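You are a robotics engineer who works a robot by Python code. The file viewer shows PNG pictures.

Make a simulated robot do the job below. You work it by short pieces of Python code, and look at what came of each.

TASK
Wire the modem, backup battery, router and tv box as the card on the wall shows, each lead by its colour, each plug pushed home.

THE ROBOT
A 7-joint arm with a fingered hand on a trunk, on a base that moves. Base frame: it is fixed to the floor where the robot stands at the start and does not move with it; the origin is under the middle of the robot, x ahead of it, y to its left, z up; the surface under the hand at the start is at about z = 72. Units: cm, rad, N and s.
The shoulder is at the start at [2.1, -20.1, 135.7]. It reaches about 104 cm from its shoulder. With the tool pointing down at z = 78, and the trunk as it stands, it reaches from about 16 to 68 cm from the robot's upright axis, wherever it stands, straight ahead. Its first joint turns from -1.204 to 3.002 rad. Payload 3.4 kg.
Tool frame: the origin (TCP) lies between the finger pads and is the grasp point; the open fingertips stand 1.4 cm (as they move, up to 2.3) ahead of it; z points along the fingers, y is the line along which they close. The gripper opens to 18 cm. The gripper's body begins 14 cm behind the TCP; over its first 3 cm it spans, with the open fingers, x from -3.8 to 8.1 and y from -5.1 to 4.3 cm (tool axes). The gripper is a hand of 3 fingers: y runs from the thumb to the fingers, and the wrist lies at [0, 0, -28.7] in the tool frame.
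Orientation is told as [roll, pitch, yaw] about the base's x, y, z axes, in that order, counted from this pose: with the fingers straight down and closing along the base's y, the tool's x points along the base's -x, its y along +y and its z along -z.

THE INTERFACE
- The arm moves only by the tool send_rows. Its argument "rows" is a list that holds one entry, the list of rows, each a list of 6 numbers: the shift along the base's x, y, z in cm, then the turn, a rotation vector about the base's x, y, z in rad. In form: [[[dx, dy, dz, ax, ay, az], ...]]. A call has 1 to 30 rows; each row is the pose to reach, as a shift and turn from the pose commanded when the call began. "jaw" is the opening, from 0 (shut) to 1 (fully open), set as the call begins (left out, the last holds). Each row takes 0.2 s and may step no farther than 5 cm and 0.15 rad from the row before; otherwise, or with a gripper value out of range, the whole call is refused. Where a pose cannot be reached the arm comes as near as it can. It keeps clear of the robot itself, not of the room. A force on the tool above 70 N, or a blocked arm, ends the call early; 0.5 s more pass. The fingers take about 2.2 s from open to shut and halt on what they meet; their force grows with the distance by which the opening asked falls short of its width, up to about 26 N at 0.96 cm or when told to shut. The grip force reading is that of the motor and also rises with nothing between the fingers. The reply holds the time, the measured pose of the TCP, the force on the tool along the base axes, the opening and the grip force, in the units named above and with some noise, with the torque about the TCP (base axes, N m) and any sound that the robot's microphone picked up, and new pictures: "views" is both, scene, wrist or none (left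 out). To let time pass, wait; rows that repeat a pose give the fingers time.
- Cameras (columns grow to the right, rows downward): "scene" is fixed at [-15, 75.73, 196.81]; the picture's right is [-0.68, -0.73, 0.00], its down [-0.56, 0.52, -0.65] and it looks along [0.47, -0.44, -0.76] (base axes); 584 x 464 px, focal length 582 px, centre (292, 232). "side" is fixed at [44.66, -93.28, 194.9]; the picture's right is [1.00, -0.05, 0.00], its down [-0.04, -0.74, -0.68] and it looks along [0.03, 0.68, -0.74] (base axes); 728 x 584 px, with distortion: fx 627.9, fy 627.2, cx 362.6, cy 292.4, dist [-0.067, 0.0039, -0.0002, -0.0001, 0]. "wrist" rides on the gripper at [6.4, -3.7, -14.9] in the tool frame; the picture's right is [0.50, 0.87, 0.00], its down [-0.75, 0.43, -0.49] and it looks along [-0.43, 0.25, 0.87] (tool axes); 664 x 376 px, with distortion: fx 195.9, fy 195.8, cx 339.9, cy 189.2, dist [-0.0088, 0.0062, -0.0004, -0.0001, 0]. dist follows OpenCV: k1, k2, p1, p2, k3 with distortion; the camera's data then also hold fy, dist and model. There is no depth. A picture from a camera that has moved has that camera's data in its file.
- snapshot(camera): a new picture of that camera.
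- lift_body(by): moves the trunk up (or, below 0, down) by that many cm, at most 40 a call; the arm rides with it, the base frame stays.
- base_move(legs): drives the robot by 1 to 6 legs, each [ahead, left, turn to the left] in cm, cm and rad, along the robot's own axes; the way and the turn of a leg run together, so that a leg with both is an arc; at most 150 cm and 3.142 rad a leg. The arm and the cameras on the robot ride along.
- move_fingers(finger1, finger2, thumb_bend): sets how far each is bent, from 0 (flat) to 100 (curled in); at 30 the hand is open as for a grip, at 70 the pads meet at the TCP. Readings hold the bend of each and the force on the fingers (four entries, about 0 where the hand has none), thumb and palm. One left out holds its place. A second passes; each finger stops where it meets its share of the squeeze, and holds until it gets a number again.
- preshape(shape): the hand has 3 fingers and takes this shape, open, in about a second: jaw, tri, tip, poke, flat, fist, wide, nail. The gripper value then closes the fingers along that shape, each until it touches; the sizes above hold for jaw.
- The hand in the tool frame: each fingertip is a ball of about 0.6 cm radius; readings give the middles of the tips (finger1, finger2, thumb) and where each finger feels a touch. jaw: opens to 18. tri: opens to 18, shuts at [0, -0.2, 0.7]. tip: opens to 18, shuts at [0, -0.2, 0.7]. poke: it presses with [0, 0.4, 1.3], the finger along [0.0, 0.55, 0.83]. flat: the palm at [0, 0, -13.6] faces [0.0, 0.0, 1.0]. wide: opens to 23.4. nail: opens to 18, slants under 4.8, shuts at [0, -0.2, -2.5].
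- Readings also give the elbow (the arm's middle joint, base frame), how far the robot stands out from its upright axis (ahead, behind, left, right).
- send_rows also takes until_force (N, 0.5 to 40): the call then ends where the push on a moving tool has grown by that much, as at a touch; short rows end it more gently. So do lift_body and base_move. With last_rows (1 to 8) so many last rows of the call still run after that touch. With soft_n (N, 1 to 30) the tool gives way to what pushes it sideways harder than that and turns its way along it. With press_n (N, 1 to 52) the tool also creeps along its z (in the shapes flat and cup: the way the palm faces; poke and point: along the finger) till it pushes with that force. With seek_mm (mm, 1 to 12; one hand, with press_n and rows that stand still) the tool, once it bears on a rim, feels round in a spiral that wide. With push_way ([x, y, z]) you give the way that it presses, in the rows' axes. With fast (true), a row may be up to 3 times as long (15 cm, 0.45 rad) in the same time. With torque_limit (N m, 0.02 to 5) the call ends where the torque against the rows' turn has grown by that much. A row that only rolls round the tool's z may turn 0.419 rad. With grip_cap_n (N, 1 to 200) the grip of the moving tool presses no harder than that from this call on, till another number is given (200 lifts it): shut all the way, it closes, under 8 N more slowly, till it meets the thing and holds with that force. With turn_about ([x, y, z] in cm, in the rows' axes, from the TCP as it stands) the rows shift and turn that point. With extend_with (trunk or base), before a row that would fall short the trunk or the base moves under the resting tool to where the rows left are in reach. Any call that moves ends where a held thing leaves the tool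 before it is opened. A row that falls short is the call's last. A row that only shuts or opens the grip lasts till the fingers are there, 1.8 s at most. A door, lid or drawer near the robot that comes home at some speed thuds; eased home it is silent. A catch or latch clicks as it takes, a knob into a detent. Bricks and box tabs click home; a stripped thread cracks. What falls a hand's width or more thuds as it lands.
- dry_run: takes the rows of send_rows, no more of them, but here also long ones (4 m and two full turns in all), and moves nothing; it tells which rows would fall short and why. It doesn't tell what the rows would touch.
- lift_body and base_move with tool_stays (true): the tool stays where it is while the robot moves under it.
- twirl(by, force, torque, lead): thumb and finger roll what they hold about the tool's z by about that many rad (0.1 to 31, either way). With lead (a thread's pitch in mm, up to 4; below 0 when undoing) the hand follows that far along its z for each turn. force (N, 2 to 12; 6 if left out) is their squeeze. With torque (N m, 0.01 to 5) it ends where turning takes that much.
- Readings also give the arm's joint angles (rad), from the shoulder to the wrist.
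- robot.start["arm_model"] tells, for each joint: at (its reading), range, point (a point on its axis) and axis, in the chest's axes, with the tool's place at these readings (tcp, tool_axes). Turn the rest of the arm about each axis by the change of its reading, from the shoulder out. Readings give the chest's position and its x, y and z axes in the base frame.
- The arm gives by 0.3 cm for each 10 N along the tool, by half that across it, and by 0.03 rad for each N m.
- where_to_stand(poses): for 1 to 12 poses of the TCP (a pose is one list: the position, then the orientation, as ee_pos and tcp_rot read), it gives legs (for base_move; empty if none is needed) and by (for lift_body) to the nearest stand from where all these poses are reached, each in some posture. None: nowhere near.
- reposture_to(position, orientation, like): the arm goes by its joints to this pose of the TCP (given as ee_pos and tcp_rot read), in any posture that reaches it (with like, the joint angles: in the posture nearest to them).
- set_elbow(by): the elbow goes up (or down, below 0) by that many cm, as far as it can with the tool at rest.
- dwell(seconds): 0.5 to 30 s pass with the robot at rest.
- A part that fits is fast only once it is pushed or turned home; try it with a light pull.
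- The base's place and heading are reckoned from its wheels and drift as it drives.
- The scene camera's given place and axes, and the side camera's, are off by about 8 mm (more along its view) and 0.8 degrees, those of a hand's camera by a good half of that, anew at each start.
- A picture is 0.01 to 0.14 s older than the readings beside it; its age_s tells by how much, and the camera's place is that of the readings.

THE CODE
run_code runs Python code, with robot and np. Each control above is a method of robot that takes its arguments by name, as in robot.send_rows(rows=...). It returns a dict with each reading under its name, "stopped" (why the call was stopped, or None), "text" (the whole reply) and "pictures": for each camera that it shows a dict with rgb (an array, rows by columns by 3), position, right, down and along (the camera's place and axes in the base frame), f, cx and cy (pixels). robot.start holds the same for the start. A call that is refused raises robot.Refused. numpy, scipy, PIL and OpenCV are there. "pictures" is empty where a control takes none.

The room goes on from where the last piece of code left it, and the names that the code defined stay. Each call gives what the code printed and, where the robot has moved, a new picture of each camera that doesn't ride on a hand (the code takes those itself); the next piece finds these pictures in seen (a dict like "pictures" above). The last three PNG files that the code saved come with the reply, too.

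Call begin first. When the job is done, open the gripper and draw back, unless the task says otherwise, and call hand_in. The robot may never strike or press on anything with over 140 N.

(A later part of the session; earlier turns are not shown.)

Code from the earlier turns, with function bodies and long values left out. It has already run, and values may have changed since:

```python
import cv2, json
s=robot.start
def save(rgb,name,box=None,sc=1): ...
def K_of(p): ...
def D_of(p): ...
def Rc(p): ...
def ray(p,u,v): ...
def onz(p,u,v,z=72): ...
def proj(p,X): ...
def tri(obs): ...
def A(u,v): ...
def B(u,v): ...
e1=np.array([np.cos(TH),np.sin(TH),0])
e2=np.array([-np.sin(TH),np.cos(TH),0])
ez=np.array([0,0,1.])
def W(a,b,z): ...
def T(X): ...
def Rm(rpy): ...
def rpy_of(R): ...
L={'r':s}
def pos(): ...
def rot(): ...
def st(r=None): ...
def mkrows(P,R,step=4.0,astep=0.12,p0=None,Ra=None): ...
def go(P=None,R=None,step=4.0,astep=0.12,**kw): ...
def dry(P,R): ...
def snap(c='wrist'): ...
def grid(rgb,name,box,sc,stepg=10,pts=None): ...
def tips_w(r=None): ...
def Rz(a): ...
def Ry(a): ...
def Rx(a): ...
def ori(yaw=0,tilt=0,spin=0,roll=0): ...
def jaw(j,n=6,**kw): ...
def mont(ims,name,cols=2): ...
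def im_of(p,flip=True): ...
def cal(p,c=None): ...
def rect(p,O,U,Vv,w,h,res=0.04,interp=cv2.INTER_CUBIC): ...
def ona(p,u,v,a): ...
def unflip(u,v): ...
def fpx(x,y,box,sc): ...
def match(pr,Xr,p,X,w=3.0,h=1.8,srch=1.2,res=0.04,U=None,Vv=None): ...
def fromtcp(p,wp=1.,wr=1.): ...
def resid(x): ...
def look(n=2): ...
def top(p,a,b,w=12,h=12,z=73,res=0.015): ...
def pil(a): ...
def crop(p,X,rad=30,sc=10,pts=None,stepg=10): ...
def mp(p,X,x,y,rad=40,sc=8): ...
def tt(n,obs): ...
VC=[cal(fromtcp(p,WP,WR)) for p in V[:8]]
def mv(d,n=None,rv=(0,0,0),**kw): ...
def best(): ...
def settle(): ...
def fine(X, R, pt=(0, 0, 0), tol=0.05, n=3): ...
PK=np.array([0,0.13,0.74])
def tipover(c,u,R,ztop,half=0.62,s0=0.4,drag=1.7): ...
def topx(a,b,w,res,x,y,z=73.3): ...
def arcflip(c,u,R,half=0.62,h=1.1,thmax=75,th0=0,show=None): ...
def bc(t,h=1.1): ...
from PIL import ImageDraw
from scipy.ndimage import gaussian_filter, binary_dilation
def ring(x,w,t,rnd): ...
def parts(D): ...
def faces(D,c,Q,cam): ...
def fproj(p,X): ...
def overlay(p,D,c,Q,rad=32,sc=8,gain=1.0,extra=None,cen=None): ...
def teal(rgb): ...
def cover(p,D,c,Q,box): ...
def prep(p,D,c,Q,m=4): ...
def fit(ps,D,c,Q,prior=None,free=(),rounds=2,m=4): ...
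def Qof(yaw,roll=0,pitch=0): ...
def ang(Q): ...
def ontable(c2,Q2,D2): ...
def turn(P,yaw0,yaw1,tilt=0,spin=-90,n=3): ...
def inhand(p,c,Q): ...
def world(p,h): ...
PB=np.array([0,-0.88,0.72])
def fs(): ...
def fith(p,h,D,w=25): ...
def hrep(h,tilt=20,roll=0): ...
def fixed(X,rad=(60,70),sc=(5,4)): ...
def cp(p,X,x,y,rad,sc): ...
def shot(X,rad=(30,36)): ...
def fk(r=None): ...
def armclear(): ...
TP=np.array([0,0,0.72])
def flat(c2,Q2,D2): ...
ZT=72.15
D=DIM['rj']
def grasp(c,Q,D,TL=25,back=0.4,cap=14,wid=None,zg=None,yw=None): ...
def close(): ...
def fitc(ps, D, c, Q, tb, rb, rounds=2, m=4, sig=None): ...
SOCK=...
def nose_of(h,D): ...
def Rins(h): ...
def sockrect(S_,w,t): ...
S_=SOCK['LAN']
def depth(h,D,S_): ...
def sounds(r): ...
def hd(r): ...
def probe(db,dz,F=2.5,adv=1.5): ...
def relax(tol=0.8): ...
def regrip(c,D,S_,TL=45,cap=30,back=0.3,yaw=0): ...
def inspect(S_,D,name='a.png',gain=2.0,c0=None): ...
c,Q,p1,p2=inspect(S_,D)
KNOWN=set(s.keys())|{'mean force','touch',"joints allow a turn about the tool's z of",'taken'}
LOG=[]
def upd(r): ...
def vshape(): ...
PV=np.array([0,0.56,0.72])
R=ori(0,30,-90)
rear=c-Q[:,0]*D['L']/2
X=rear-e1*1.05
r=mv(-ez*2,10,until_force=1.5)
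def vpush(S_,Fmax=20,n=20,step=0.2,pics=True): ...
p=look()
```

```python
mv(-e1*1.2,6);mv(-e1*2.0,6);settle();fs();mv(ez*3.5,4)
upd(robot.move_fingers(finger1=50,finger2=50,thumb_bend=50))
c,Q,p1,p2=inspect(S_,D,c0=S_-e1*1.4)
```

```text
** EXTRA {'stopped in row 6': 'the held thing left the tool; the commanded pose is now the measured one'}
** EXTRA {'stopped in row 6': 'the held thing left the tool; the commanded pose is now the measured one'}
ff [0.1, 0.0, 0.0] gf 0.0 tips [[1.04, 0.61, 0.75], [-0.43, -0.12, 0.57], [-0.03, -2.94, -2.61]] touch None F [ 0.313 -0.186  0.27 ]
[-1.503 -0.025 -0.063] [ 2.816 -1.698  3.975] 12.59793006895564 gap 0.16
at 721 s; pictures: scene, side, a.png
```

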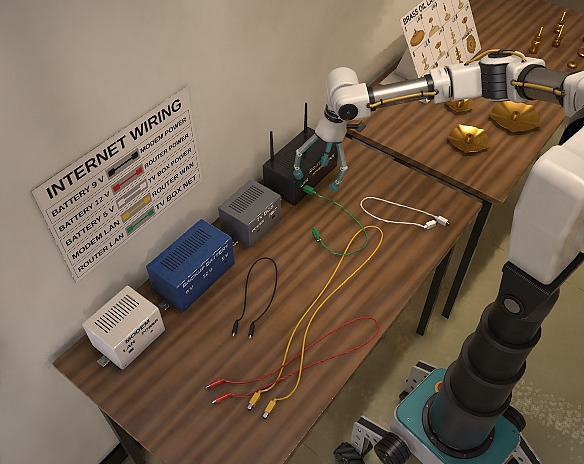

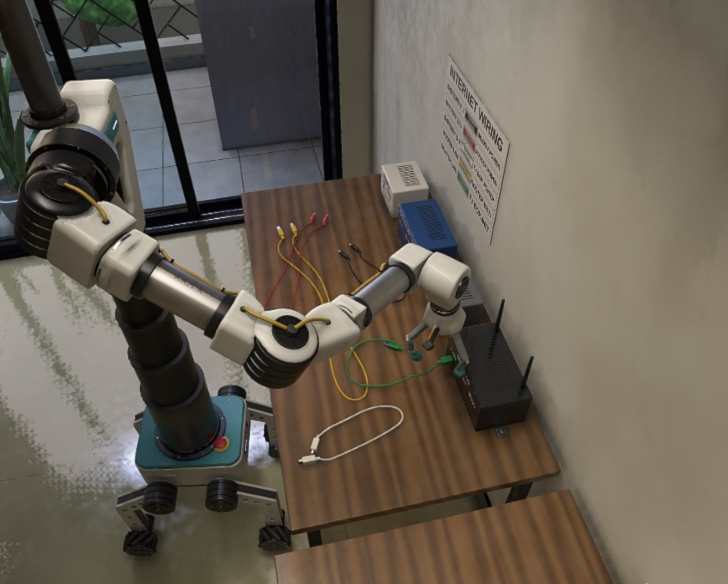

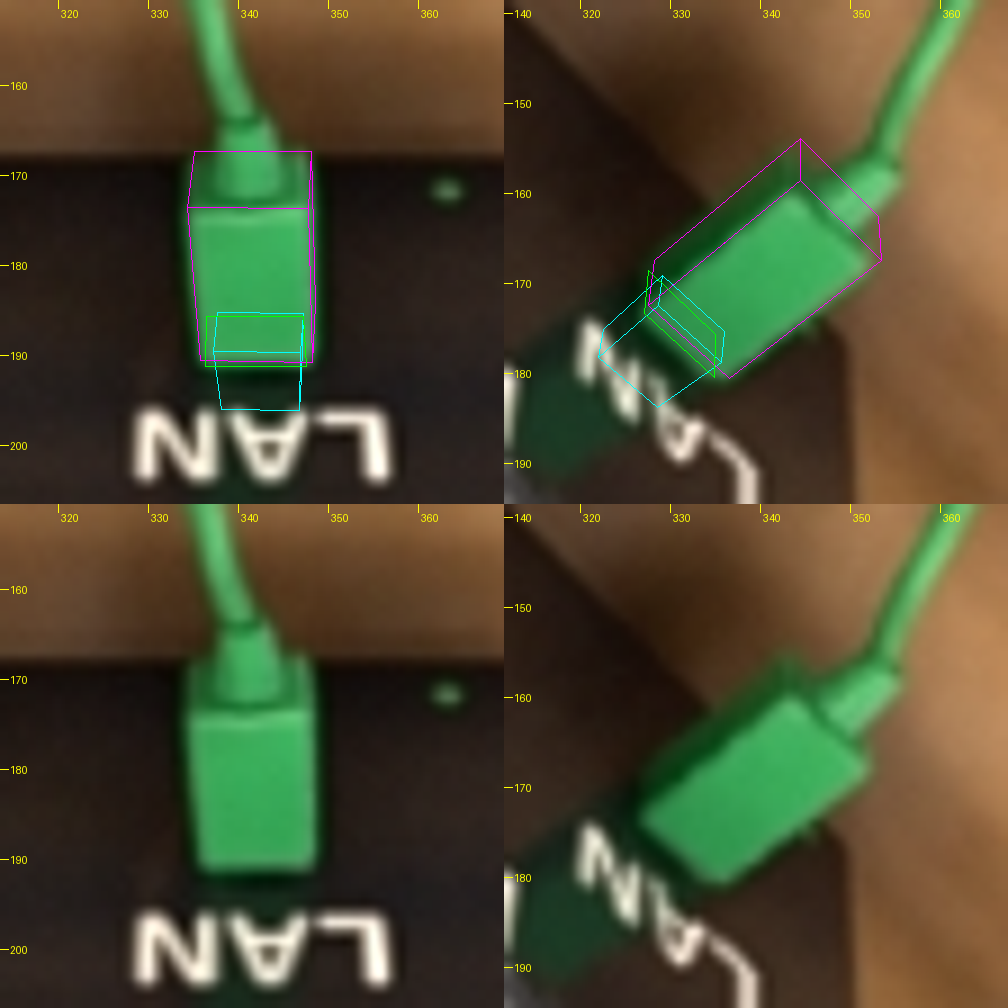

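```python
go(W(56,-12,83),ori(0,0,-30));go(W(57,-7,79),ori(0,0,-60));p0=look()
def topim(p,a,b,w=12,h=12,z=73.35,px=800,gain=1.4):
    im=pil(gain*rect(p,W(a,b,z),-e2,-e1,w,h,w/px));d=ImageDraw.Draw(im);k=px/w
    for bb in range(int(np.ceil(b-w/2)),int(b+w/2)+1):
        x=(b+w/2-bb)*k;d.line([x,0,x,8],fill=(255,255,0))
        if w<20 or bb%5==0: d.text((x+2,8),str(bb),fill=(255,255,0))
    for aa in range(int(np.ceil(a-h/2)),int(a+h/2)+1):
        y=(a+h/2-aa)*k;d.line([0,y,8,y],fill=(255,255,0))
        if w<20 or aa%5==0: d.text((10,y-5),str(aa),fill=(255,255,0))
    return im
topim(p0,55,-9).save('a.png')
```

```text
at 725 s; pictures: scene, side, a.png
```

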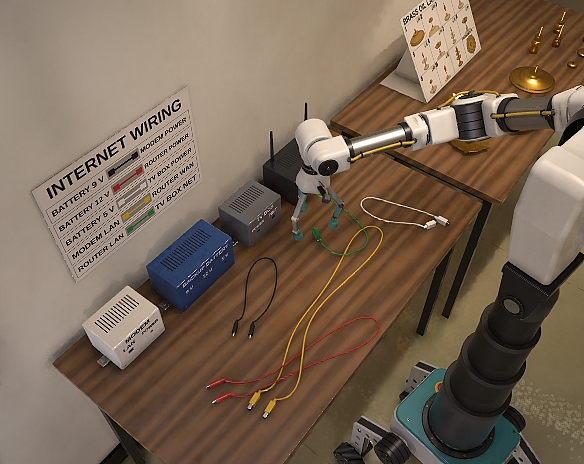

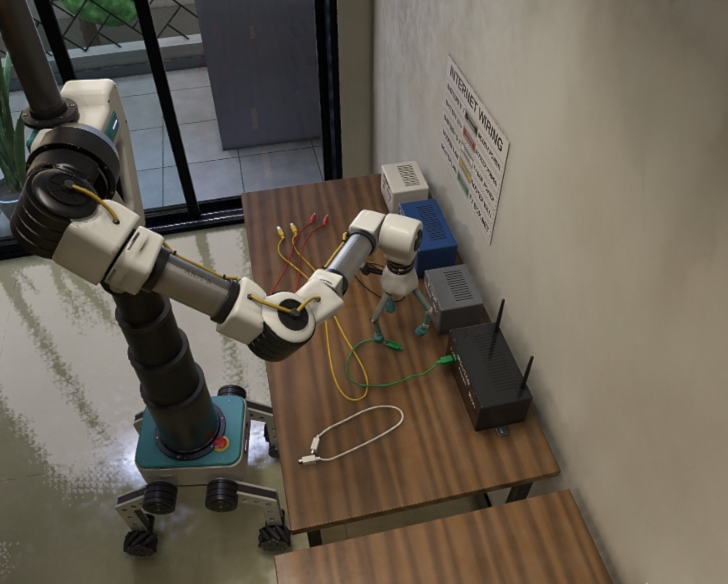

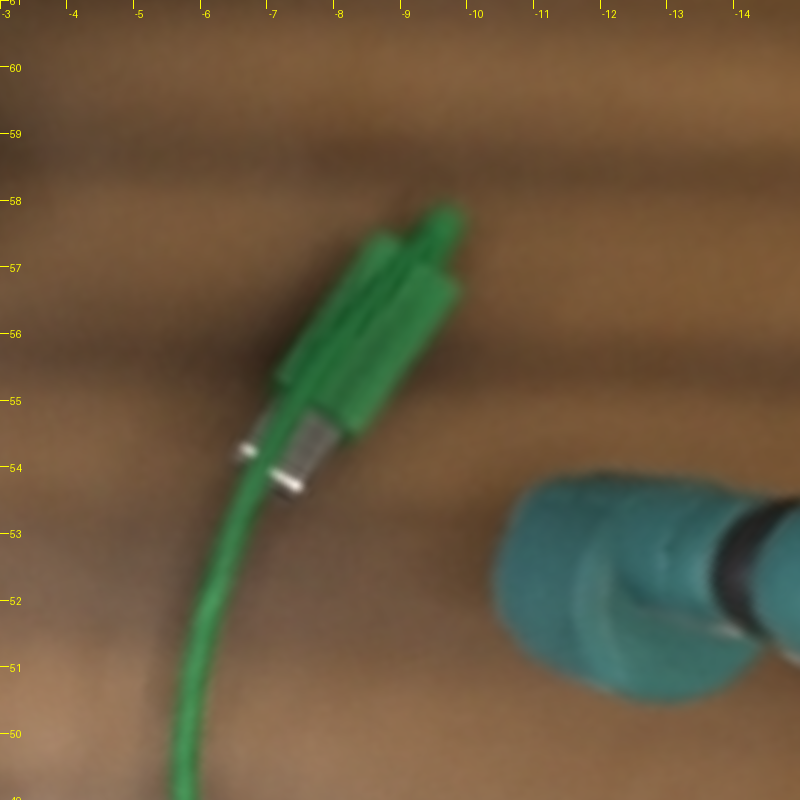

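```python
def yaw_now():
    x=T(-rot()[:,0]);y=T(rot()[:,1]);return np.degrees(np.arctan2(-y[0],y[1]))
def spin_to(P,yw,tilt=0,step=3,astep=.13):
    # turn about the vertical to heading yw (spin 0), the way the last joint allows
    y0=yaw_now();pos_,neg_=L['r'].get("joints allow a turn about the tool's z of",[0,0]);q7=L['r']['joint angles'][6]
    d=(yw-y0+180)%360-180
    cands=[d,d-360*np.sign(d)];d=min(cands,key=lambda k:abs(q7-np.radians(k))+0.15*abs(np.radians(k)))
    n=int(np.ceil(abs(d)/70)) or 1;p0_=pos()
    for k in range(1,n+1): go(p0_+(P-p0_)*k/n,ori(y0+d*k/n,tilt if k==n else min(tilt,5),0),step=step,astep=astep)
    print('turned',round(d),'q7',L['r']['joint angles'][6])
def pregrip(): upd(robot.move_fingers(finger1=69,finger2=69,thumb_bend=59));settle()
def approach(p0,c,Q,D,TL,name='a.png',gain=1.5):
    rb=[ez]
    c,Q,e=fitc([p0],D,c,Q,[e1,e2],rb);yw=ang(Q)[0];R=ori(yw,TL,0)
    spin_to(c+ez*7,yw,min(TL,10));pregrip();go(c+ez*3.3-R@PB,R,step=1.5);armclear()
    p=look();c1,Q1,e=fitc([p0,p],D,c,Q,np.eye(3),rb);c2,Q2,e2_=fitc([p],D,c1,Q1,[e1,e2],rb)
    print('1 view',T(c),ang(Q),'2 views',T(c1),ang(Q1),round(e,1),'last',T(c2),ang(Q2))
    mont([overlay(q,D,c2,Q2,36,7,gain) for q in(p0,p)],name)
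    return c2,Q2,p
PB=np.array([0,-1.12,0.72])
c,Q,p=approach(p0,W(55.9,-8.4,72.85),Qof(146),D,10)
```

```text
turned -154 q7 2.756
arm clear: table 26.3 wall 18.2 elbow [ 24.841 -22.697 107.301]
1 view [55.901 -8.411 72.85 ] [145.885   0.      0.   ] 2 views [55.97  -8.511 72.558] [144.164   0.      0.   ] 8.8 last [55.97  -8.511 72.558] [144.151   0.      0.   ]
at 735 s; pictures: scene, side, a.png
```

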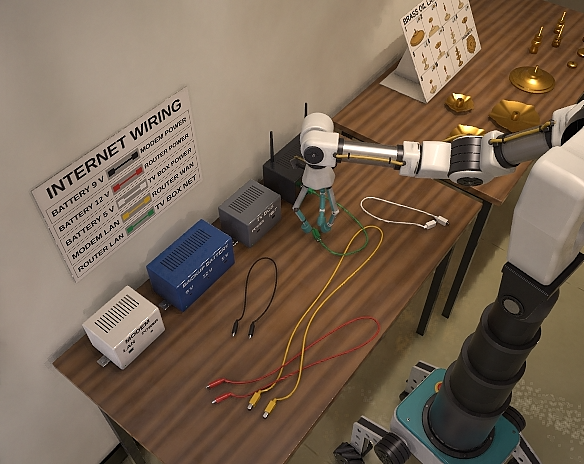

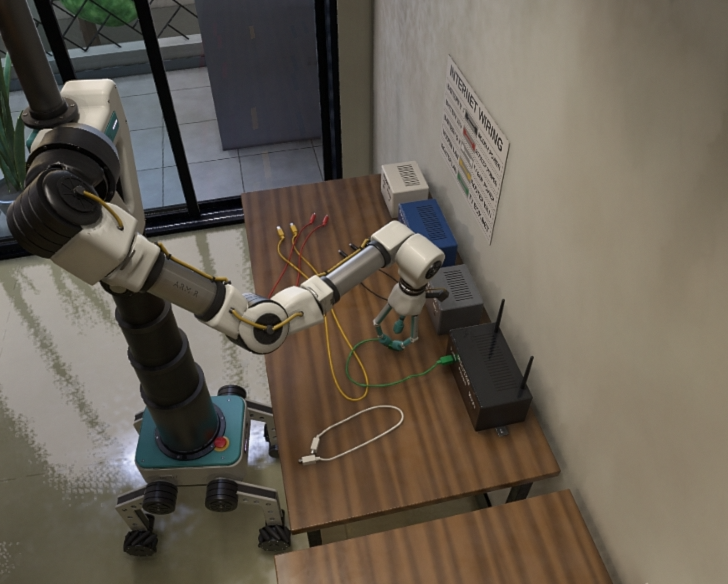

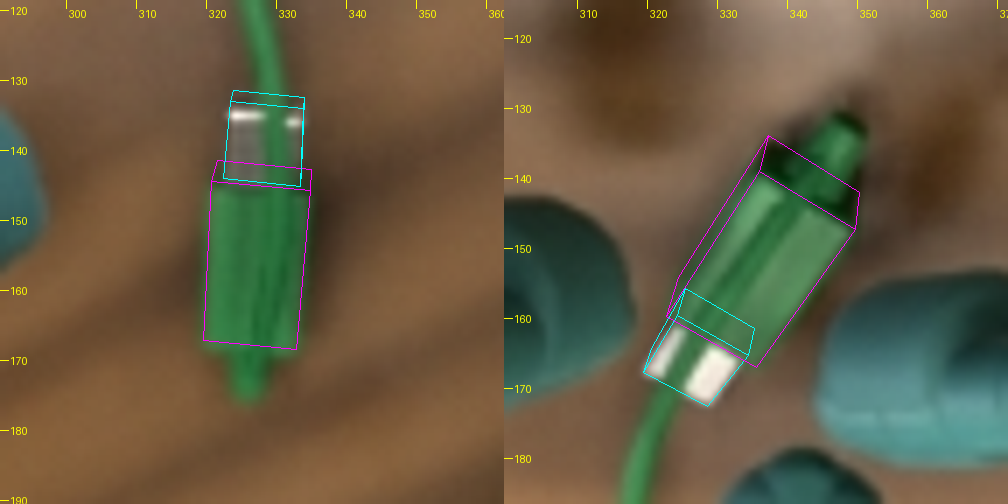

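```python
def tofloor(p,c,z):
    o=np.array(p['position']);return o+(c-o)*(z-o[2])/(c[2]-o[2])
c=tofloor(p,c,ZT+.6)
pa=grasp(c,Q,D,TL=10,back=0.0,zg=ZT+0.85);pb=close()
mv([0,0,0.8],3);R=rot();Pc=pos()+R@PB
for k in range(1,4):
    Rk=Rz(np.radians(58*k))@R;go(Pc+W(0.3*k,1.0*k,0)-Rk@PB,Rk,astep=.09)
fs();p=look(1);ims=[crop(dict(p,rgb=p['rgb']*1.5),pos(),70,4)]
mv([0,0,-1.0],8,until_force=1.5)
upd(robot.move_fingers(finger1=66,finger2=66,thumb_bend=60));mv([0,0,5],10);fs()
upd(robot.move_fingers(finger1=52,finger2=52,thumb_bend=52));p0=look();ims.append(topim(p0,56,-6,16,16,px=560));mont(ims,'a.png')
```

```text
at grasp [0.02  0.112 0.088]
ff [0.1, 0.0, 0.0] gf 0.1 tips [[0.83, 0.34, 0.73], [-0.76, 0.42, 0.68], [-0.07, -3.15, 0.8]] touch None F [-0.092 -0.004 -0.09 ]
ff [4.3, 4.5, 0.0] gf 7.7 tips [[0.6, 0.36, 0.69], [-0.46, 0.33, 0.67], [0.01, -2.13, 1.02]] touch [[0.51, -0.14, 0.71], [-0.5, -0.15, 0.77], [0.02, -1.71, 0.86]] F [-0.31  -0.383  1.45 ]
ff [4.0, 4.0, 0.0] gf 7.8 tips [[0.61, 0.16, 0.71], [-0.46, 0.33, 0.67], [-0.06, -2.2, 0.97]] touch [[0.53, -0.08, 0.71], [-0.57, -0.11, 0.8], [-0.1, -1.85, 1.0]] F [-0.038 -0.805 -1.1  ]
** EXTRA {'stopped in row 7': "the force on the tool changed by as much as was asked; the commanded pose now lies on the row's line, as far along as the tool got"}
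ff [0.0, 0.0, 0.0] gf 0.0 tips [[1.21, 0.73, 0.67], [-1.31, 0.82, 0.71], [-0.09, -2.9, 0.87]] touch None F [-0.296  0.051  0.9  ]
at 764 s; pictures: scene, side, a.png
```

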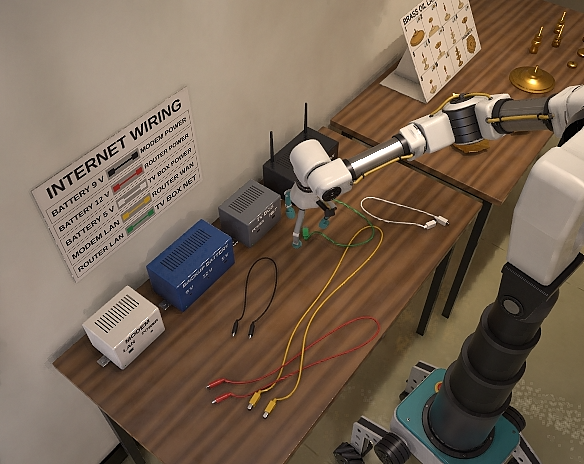

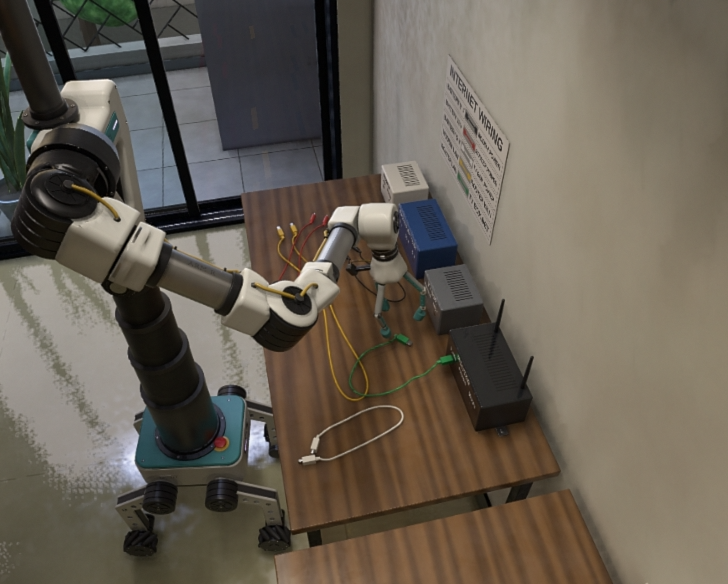

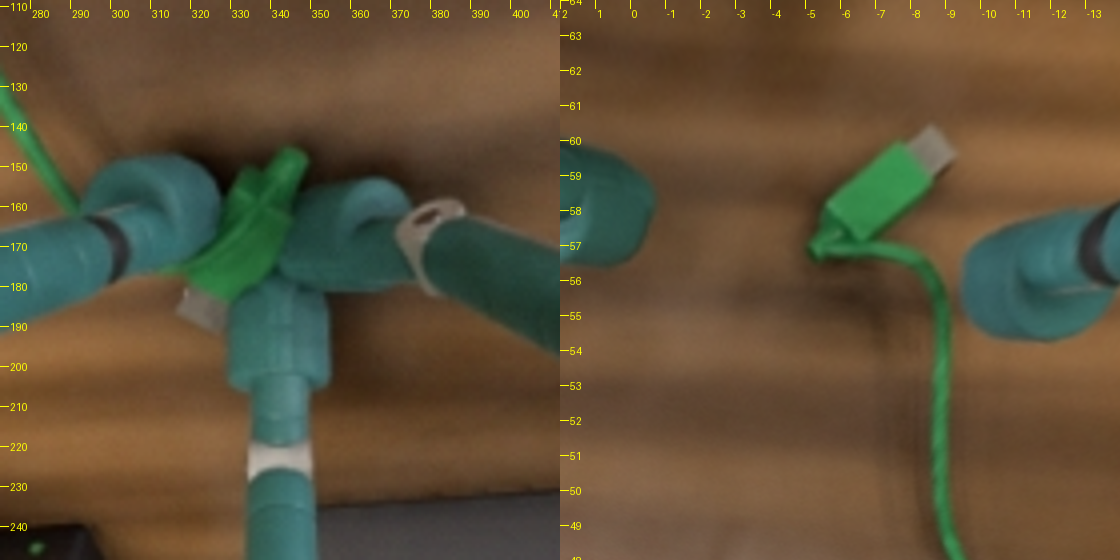

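```python
def sweep(pts,z=0.72,R=None):
    upd(robot.move_fingers(finger1=70,finger2=70,thumb_bend=70));R=ori(yaw_now(),0,0) if R is None else R
    X=W(*pts[0],ZT+z);go(X+ez*3-R@TP,R,step=2);fine(X+ez*1.5,R,TP,n=1);mv(-ez*1.5,6,until_force=1.5)
    for a_,b_ in zip(pts[:-1],pts[1:]):
        d=W(b_[0]-a_[0],b_[1]-a_[1],0);mv(d,min(30,int(np.linalg.norm(d)/.6)+1),until_force=3)
    mv(ez*5,4)
KNOWN|={'stopped in row %d'%i for i in range(1,31)}
def upd(r):
    if 'ee_pos' in r: L['r']=r
    ex={k:v for k,v in r.items() if (k not in KNOWN) or (k.startswith('stopped in') and 'force on the tool changed' not in v)}
    head=r['text'].split('time_s')[0].strip()
    if ex: print('** EXTRA',ex)
    if head and 'stopped in row' not in head: print('** TEXT',head[:400])
    if 'heard' in r: L['heard']=r['heard']
    return r
sweep([(54,-12),(53.5,-6),(54,-2.5)])
upd(robot.move_fingers(finger1=52,finger2=52,thumb_bend=52));go(W(59,-7,78),ori(-45,5,0));p0=look();topim(p0,56,-6,16,16,px=700).save('a.png')
```

```text
at 780 s; pictures: scene, side, a.png
```

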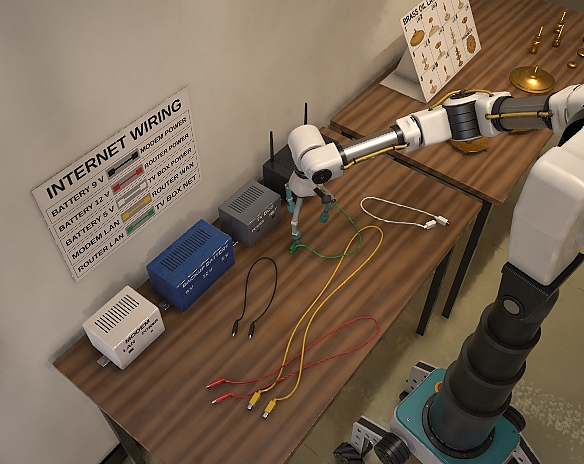

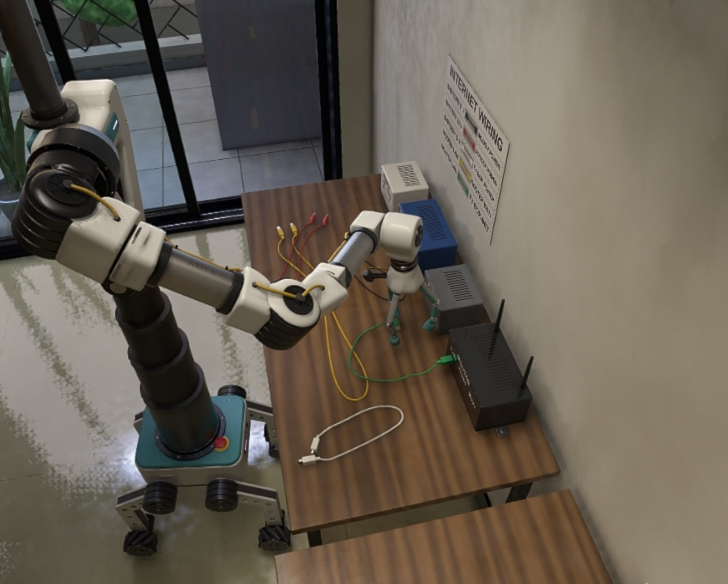

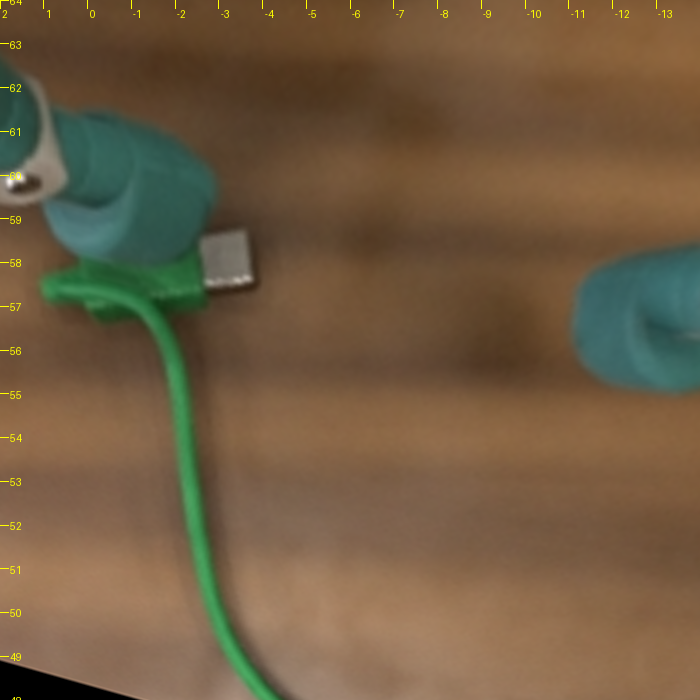

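```python
mv(ez*4,3);go(W(55,-4,82),ori(0,0,-90));upd(robot.preshape(shape='poke'))
R=ori(0,0,-90);cen=W(57.8,-0.6,ZT+0.78)
def arcpt(t,rad=3.0): return cen+Rz(np.radians(t))@e1*rad
X=arcpt(-120,3.5);go(X+ez*3-R@PK,R,step=2);fine(X+ez*1.5,R,PK,n=1);mv(-ez*1.5,6,until_force=1.5)
pts=[arcpt(t,3.2 if t<-90 else 2.9) for t in np.arange(-113,25,7)]
upd(robot.send_rows(rows=[[list(map(float,np.r_[q-X,0,0,0])) for q in pts]],until_force=3))
mv(ez*5,4);go(W(56,-3,82),ori(0,0,-30));upd(robot.preshape(shape='jaw'));jaw(0.45,8)
go(W(57,-1,78),ori(0,5,0));p0=look();topim(p0,57,-1,16,16,px=700).save('a.png')
```

```text
at 804 s; pictures: scene, side, a.png
```

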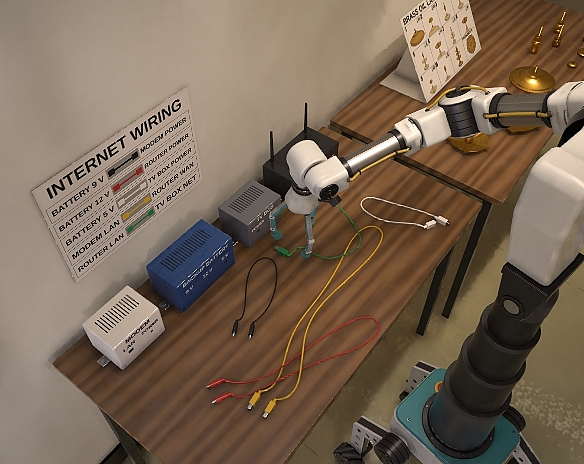

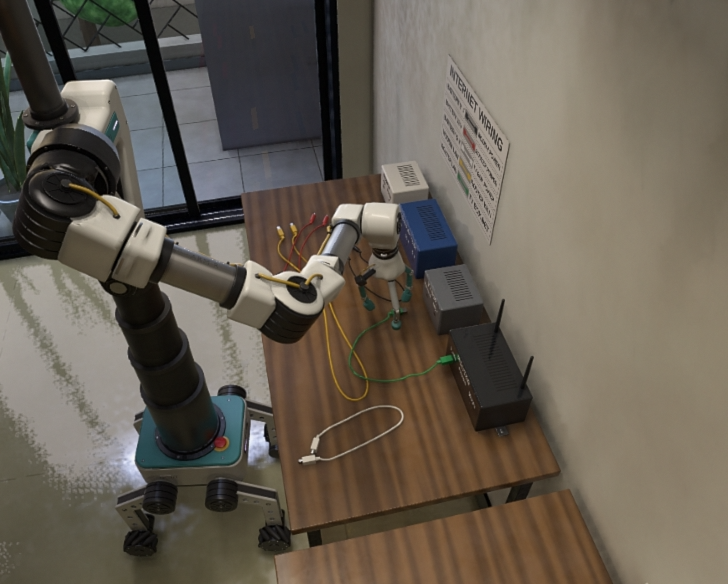

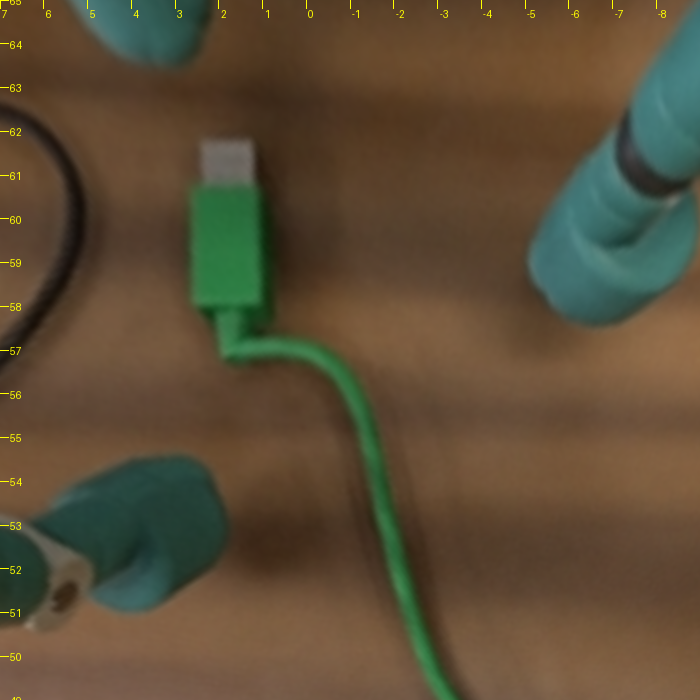

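```python
def approach(p0,c,Q,D,TL,name='a.png',gain=1.5,zc=None):
    rb=[ez];c=c.copy();c[2]=zc or ZT+D['t']/2
    c,Q,e=fitc([p0],D,c,Q,[e1,e2],rb);yw=ang(Q)[0];R=ori(yw,TL,0)
    spin_to(c+ez*7,yw,min(TL,10));pregrip();go(c+ez*3.0-R@PB,R,step=1.5);armclear()
    p=look();c1,Q1,e=fitc([p],D,c,Q,[e1,e2],rb)
    print('first',T(c),ang(Q),'near',T(c1),ang(Q1),round(e,1))
    ims=[overlay(p0,D,c,Q,30,7,gain),overlay(p,D,c1,Q1,30,7,gain)]
    return c1,Q1,ims
def fit_in(p,h,D,rots=None):
    c,Q=world(p,h);rv=(c-p['position']);rv/=np.linalg.norm(rv);t1=np.cross(rv,ez);t1/=np.linalg.norm(t1);t2=np.cross(rv,t1)
    c1,Q1,e=fitc([p],D,c,Q,[t1,t2],([Q[:,1],Q[:,2]] if D['round'] else Q.T) if rots is None else rots);return inhand(p,c1,Q1),e
def pick(c,Q,D,TL,back=0.45,cap=24,gain=1.5,zg=None):
    pa=grasp(c,Q,D,TL=TL,back=back,cap=cap,zg=zg);c1,Q1,e=fitc([pa],D,c,Q,[e1,e2],[ez]);print('seen at',T(c1-c),ang(Q1))
    pb=close();c2,Q2,e=fitc([pb],D,c1+pa['Rt'][:,1]*.25,Q1,[e1,e2],[ez]);h=inhand(pb,c2,Q2);hrep(h,TL)
    mv([0,0,1.2],5);p=look();fs();h1,e=fit_in(p,h,D);hrep(h1,TL)
    return h,h1,[overlay(pb,D,c2,Q2,30,7,gain),overlay(p,D,*world(p,h1),30,7,gain)]
c,Q,ims=approach(p0,W(59.35,1.8,72.75),Qof(0),D,28)
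h0,h,i2=pick(c,Q,D,28);mont(ims+i2,'a.png',4)
```

```text
turned 1 q7 -0.403
arm clear: table 21.0 wall 32.2 elbow [ 28.231 -27.237 111.754]
first [59.377  1.833 72.75 ] [0.837 0.    0.   ] near [59.453  1.874 72.75 ] [0.235 0.    0.   ] 6.3
at grasp [ 0.038 -0.018  0.074]
ff [0.1, 0.1, 0.0] gf 0.0 tips [[0.78, 0.5, 0.78], [-0.75, 0.42, 0.82], [0.07, -3.15, 0.68]] touch None F [0.196 0.078 0.4  ]
seen at [0.015 0.019 0.   ] [0.517 0.    0.   ]
ff [6.7, 5.7, 0.0] gf 11.5 tips [[0.66, 0.3, 0.68], [-0.63, 0.29, 0.72], [-0.04, -2.07, 0.95]] touch [[0.65, -0.07, 0.77], [-0.55, 0.04, 1.13], [-0.01, -1.66, 1.04]] F [-0.188  1.088  2.75 ]
in hand c [-0.145 -0.914  1.387] yaw,pitch,roll [ 3.918 -0.184 -0.289]
ff [6.1, 5.3, 0.1] gf 11.5 tips [[0.72, 0.2, 0.66], [-0.41, 0.31, 0.74], [0.0, -2.06, 0.98]] touch [[0.67, -0.23, 0.84], [-0.5, -0.13, 1.2], [0.01, -1.81, 1.0]] F [ 0.242 -0.011 -0.1  ]
in hand c [-0.105 -0.992  1.418] yaw,pitch,roll [ 5.786 -0.662  1.1  ]
at 822 s; pictures: scene, side, a.png
```

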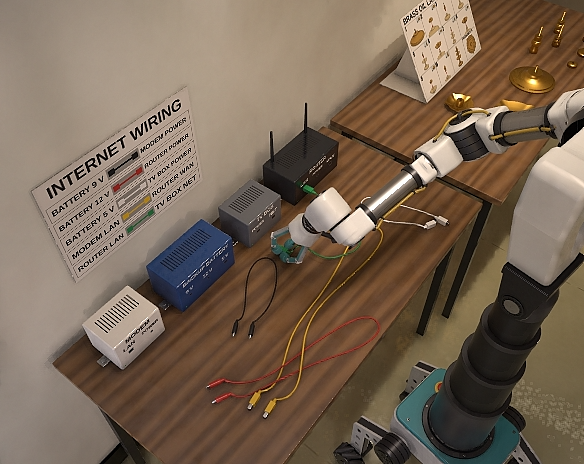

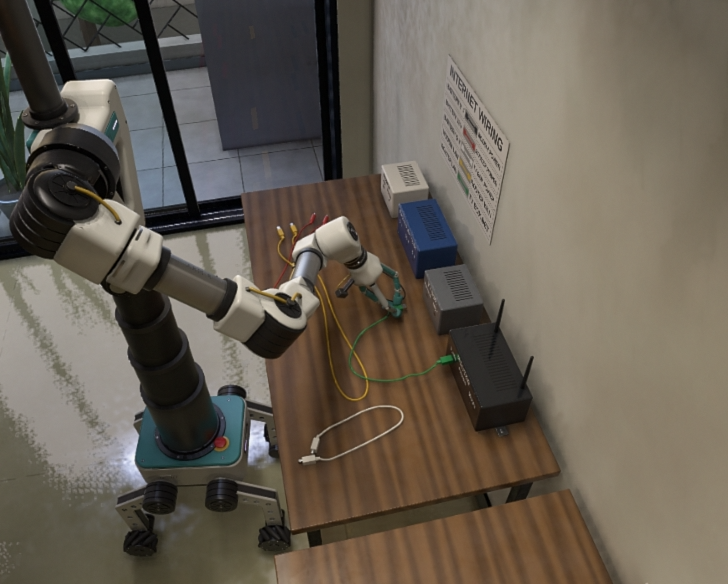

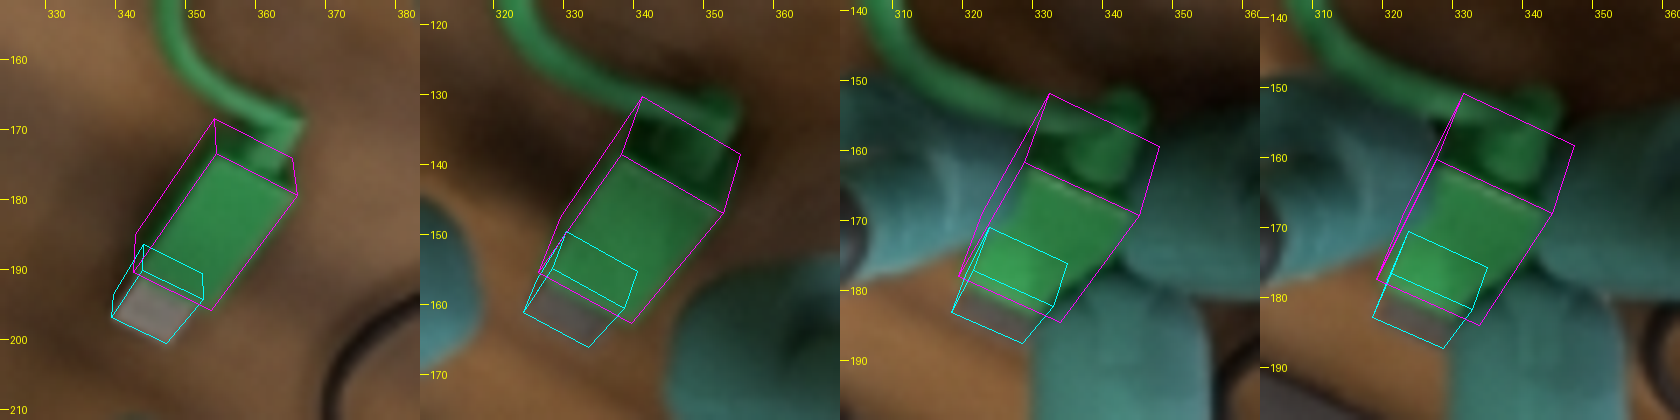

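```python
def sock_in(p,S_,ref,h=None,D=None,srch=0.6,res=0.02):
    # where the socket shows in this picture, by matching socket and label with the survey view
    pr,Sr=ref;w,hh=4.4,4.0;off=ez*1.0
    t=rect(pr,Sr+off,-e2,-ez,w,hh,res).mean(2);q=dict(p);bad=binary_dilation(teal(np.asarray(p['rgb'],float)),iterations=2).astype(np.float32)
    if h is not None:
        c,Q=world(p,h);m=np.zeros(bad.shape,np.uint8)
        for i,F in faces(D,c,Q,np.array(p['position'])): cv2.fillConvexPoly(m,np.round(fproj(p,F)).astype(np.int32),1)
        bad=np.maximum(bad,binary_dilation(m,iterations=2))
    q['rgb']=bad;M=(rect(q,S_+off,-e2,-ez,w,hh,res,cv2.INTER_LINEAR)<0.2).astype(np.float32)
    I=rect(p,S_+off,-e2,-ez,w,hh,res).mean(2);Tb=rect(pr,Sr+off,-e2,-ez,w+2*srch,hh+2*srch,res).mean(2)
    m=cv2.matchTemplate(Tb,I,cv2.TM_CCOEFF_NORMED,mask=M);j,i=np.unravel_index(np.nanargmax(m),m.shape)
    d=-(-e2*(i-(m.shape[1]-1)/2)*res-ez*(j-(m.shape[0]-1)/2)*res)
    return S_+d,np.nanmax(m)
REF={k:(VC[1],SOCK[k]) for k in('LAN','RPOW','WAN')};REF.update({k:(VC[6],SOCK[k]) for k in('TPOW','NET')})
def present(key,h,D,gain=1.8,pitch=0):
    S_=SOCK[key];R=Qof(0,0,pitch)@h[1].T;nz=nose_of(h,D)
    go(S_-e1*3.5-R@nz,R,step=1.5,astep=.1);fine(S_-e1*1.6,R,nz,n=2);armclear();p=look(3);fs()
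    h,e=fit_in(p,h,D);c,Q=world(p,h);S2,sc_=sock_in(p,S_,REF[key],h,D);print('plug',ang(Q),'nose',T(p['Pt']+p['Rt']@nose_of(h,D)-S_),'socket seen off by',T(S2-S_),round(sc_,2))
    return h,S2,[overlay(p,D,c,Q,34,8,gain,[sockrect(S2,D['nw']+.2,D['nt']+.2)],S_-e1*2),pil(gain*rect(p,S2,-e2,-ez,5.44,5.44,0.01))]
mv([0,0,3.5],4)
h,S2,ims=present('NET',h,D);mont(ims,'a.png')
```

```text
arm clear: table 22.4 wall 28.2 elbow [ 28.728 -28.688 112.921]
ff [6.0, 5.2, 0.1] gf 11.1 tips [[0.72, 0.2, 0.66], [-0.41, 0.31, 0.74], [0.0, -2.06, 0.98]] touch [[0.76, -0.17, 0.77], [-0.5, -0.09, 1.2], [0.01, -1.82, 1.06]] F [0.234 0.122 0.14 ]
plug [-1.    -5.726  1.885] nose [-1.567 -0.065  0.224] socket seen off by [ 0.    0.02 -0.02] 0.98
at 828 s; pictures: scene, side, a.png
```

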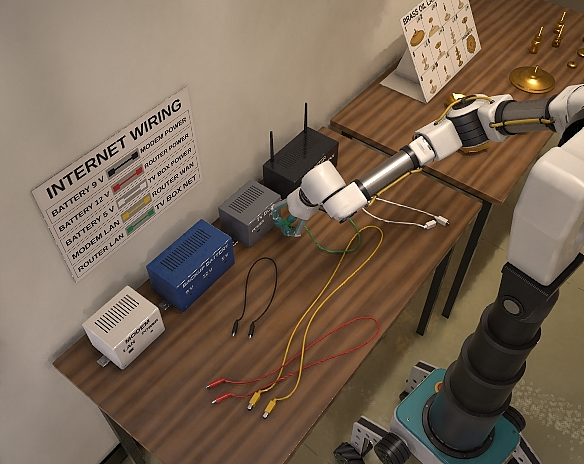

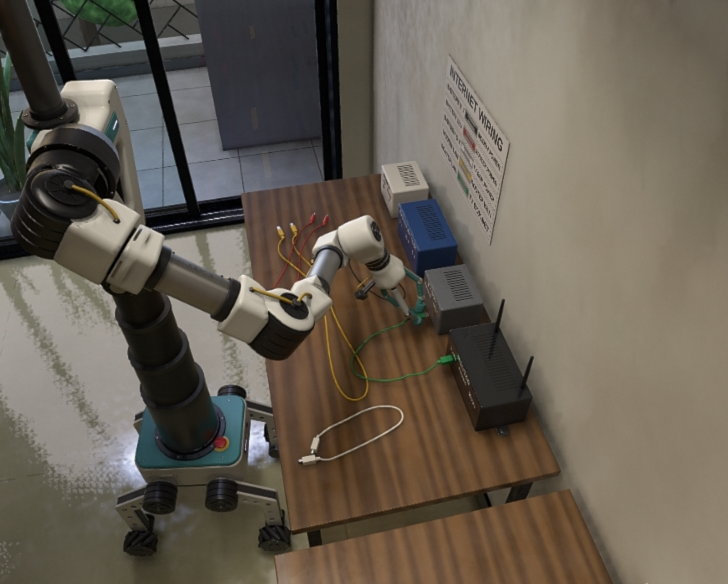

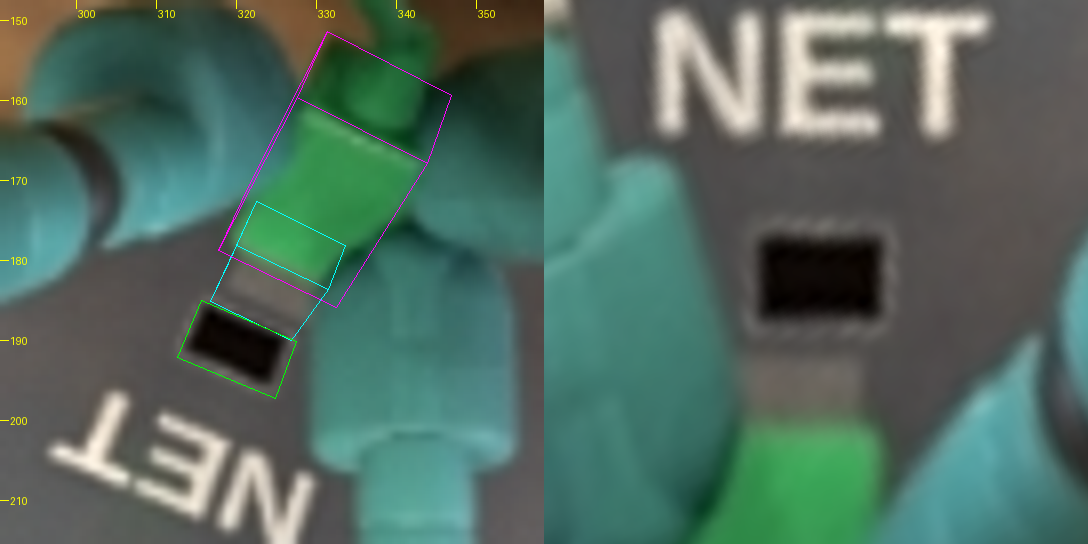

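```python
p=look(3);c,Q=world(p,h);Q=Qof(-0.5,1,0);h=(h[0],p['Rt'].T@Q);h,e=fit_in(p,h,D,[ez,e1]);c,Q=world(p,h)
print(ang(Q),T(p['Pt']+p['Rt']@nose_of(h,D)-S2),e)
ims=[overlay(p,D,c,Q,25,10,1.8,[sockrect(S2,D['nw']+.2,D['nt']+.2)],S2-e1*2)]
def tryin(S_,h,D,db=0,dz=0,F=3.5,adv=None,R=None,gain=1.8,stand=0.5):
    nz=nose_of(h,D);R=rot() if R is None else R
    cur=depth(h,D,S_)
    if cur[0]>-stand+.1: mv(-e1*(cur[0]+stand),4)
    fine(S_-e1*stand+e2*db+ez*dz,R,nz,tol=0.04,n=3)
    adv=adv or stand+min(0.65,D['nl']*.65)
    r=mv(e1*adv,int(adv*10),until_force=F);p=look(2);d=T(p['Pt']+p['Rt']@nz-S_)
    print((db,dz),'stopped' if r['stopped'] else 'free','nose',d,'F',T(L['r']['mean force']),L['r']['finger forces'][:2])
    return d,pil(gain*rect(p,S_-ez*.3,-e2,-ez,4,4,0.008))
d,im=tryin(S2,h,D);mont(ims+[im],'a.png')
```

```text
[ 1.376 -0.016  3.064] [-1.643  0.071 -0.103] 5.485026755915479
(0, 0) stopped nose [ 0.336 -0.005  0.157] F [-1.209  0.229 -0.66 ] [6.1, 5.4]
at 837 s; pictures: scene, side, a.png
```

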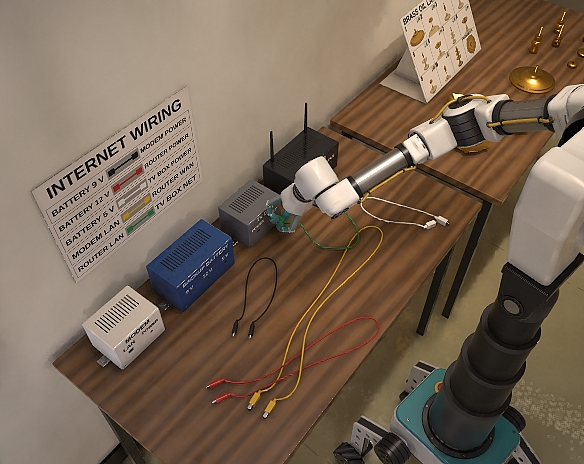

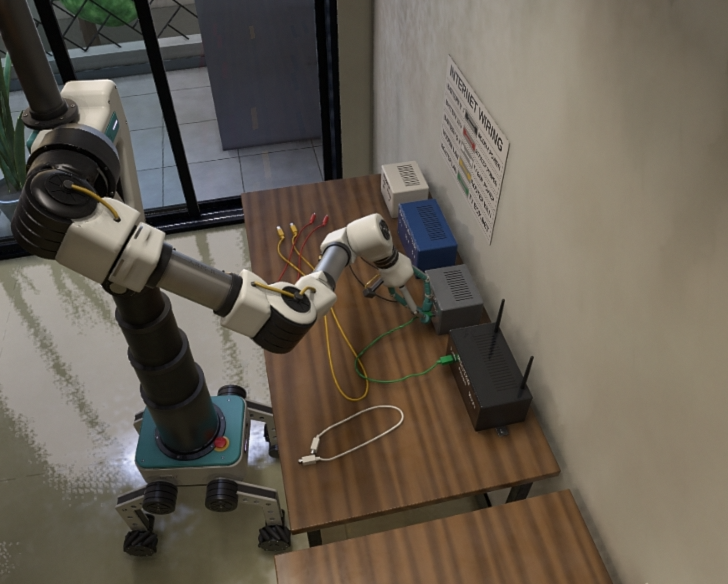

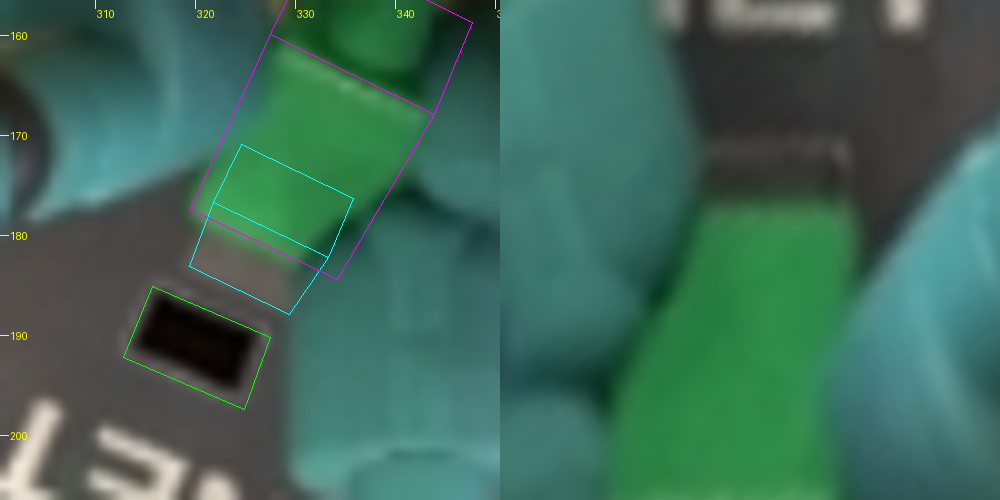

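```python
def gpush(S_,h,D,Fmax=7,n=8,step=0.15):
    F=np.zeros(3);L['heard']=None
    for k in range(n):
        corr=np.clip(F[1:]*0.04,-.08,.08)*(np.abs(F[1:])>0.5)
        r=mv(e1*step+e2*corr[0]+ez*corr[1],2);r=upd(robot.dwell(seconds=0.6));F=T(r['mean force'])
        print('nose',depth(h,D,S_),'F',F,'ff',r['finger forces'][:2],'touch2',(r.get('touch') or [0,0])[1])
        if -F[0]>Fmax or L['heard']: break
def letgo():
    relax(0.9);mv(-e1*0.08,1);upd(robot.move_fingers(thumb_bend=60,finger1=68,finger2=69));settle();fs()
    mv(e2*0.2,1);mv(-rot()[:,2]*2.5-e1*0.3,6);mv(W(-2,0,1),2)
gpush(S2,h,D,6.5);letgo()
upd(robot.move_fingers(thumb_bend=50,finger1=50,finger2=50))
S_=SOCK['NET'];c,Q,p1,p2=inspect(S_,D,gain=1.5,c0=S_-e1*2.0)
```

```text
nose [0.377 0.    0.139] F [-3.494  0.218 -0.02 ] ff [6.3, 5.6] touch2 [-0.34, -0.18, 1.17]
nose [ 0.462  0.057 -0.018] F [-2.975 -0.653  0.79 ] ff [6.0, 5.2] touch2 [-0.4, -0.21, 1.22]
nose [0.533 0.095 0.07 ] F [-3.336 -0.631  0.29 ] ff [5.9, 5.2] touch2 [-0.37, -0.21, 1.13]
nose [0.633 0.069 0.045] F [-5.953 -1.093  0.87 ] ff [6.2, 5.2] touch2 [-0.36, -0.19, 1.19]
nose [0.733 0.003 0.097] F [-7.053 -1.116  0.65 ] ff [6.0, 5.8] touch2 [-0.29, -0.22, 1.2]
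relaxed [-0.981 -0.277  0.7  ]
ff [0.0, 0.2, 0.1] gf 0.1 tips [[0.89, 0.48, 0.71], [-0.7, 0.45, 0.67], [0.06, -2.96, 0.82]] touch None F [-0.623  0.097  0.17 ]
[-2.106 -0.26   0.197] [5.866 1.414 2.342] 6.373618058294097 gap 0.76
at 865 s; pictures: scene, side, a.png
```

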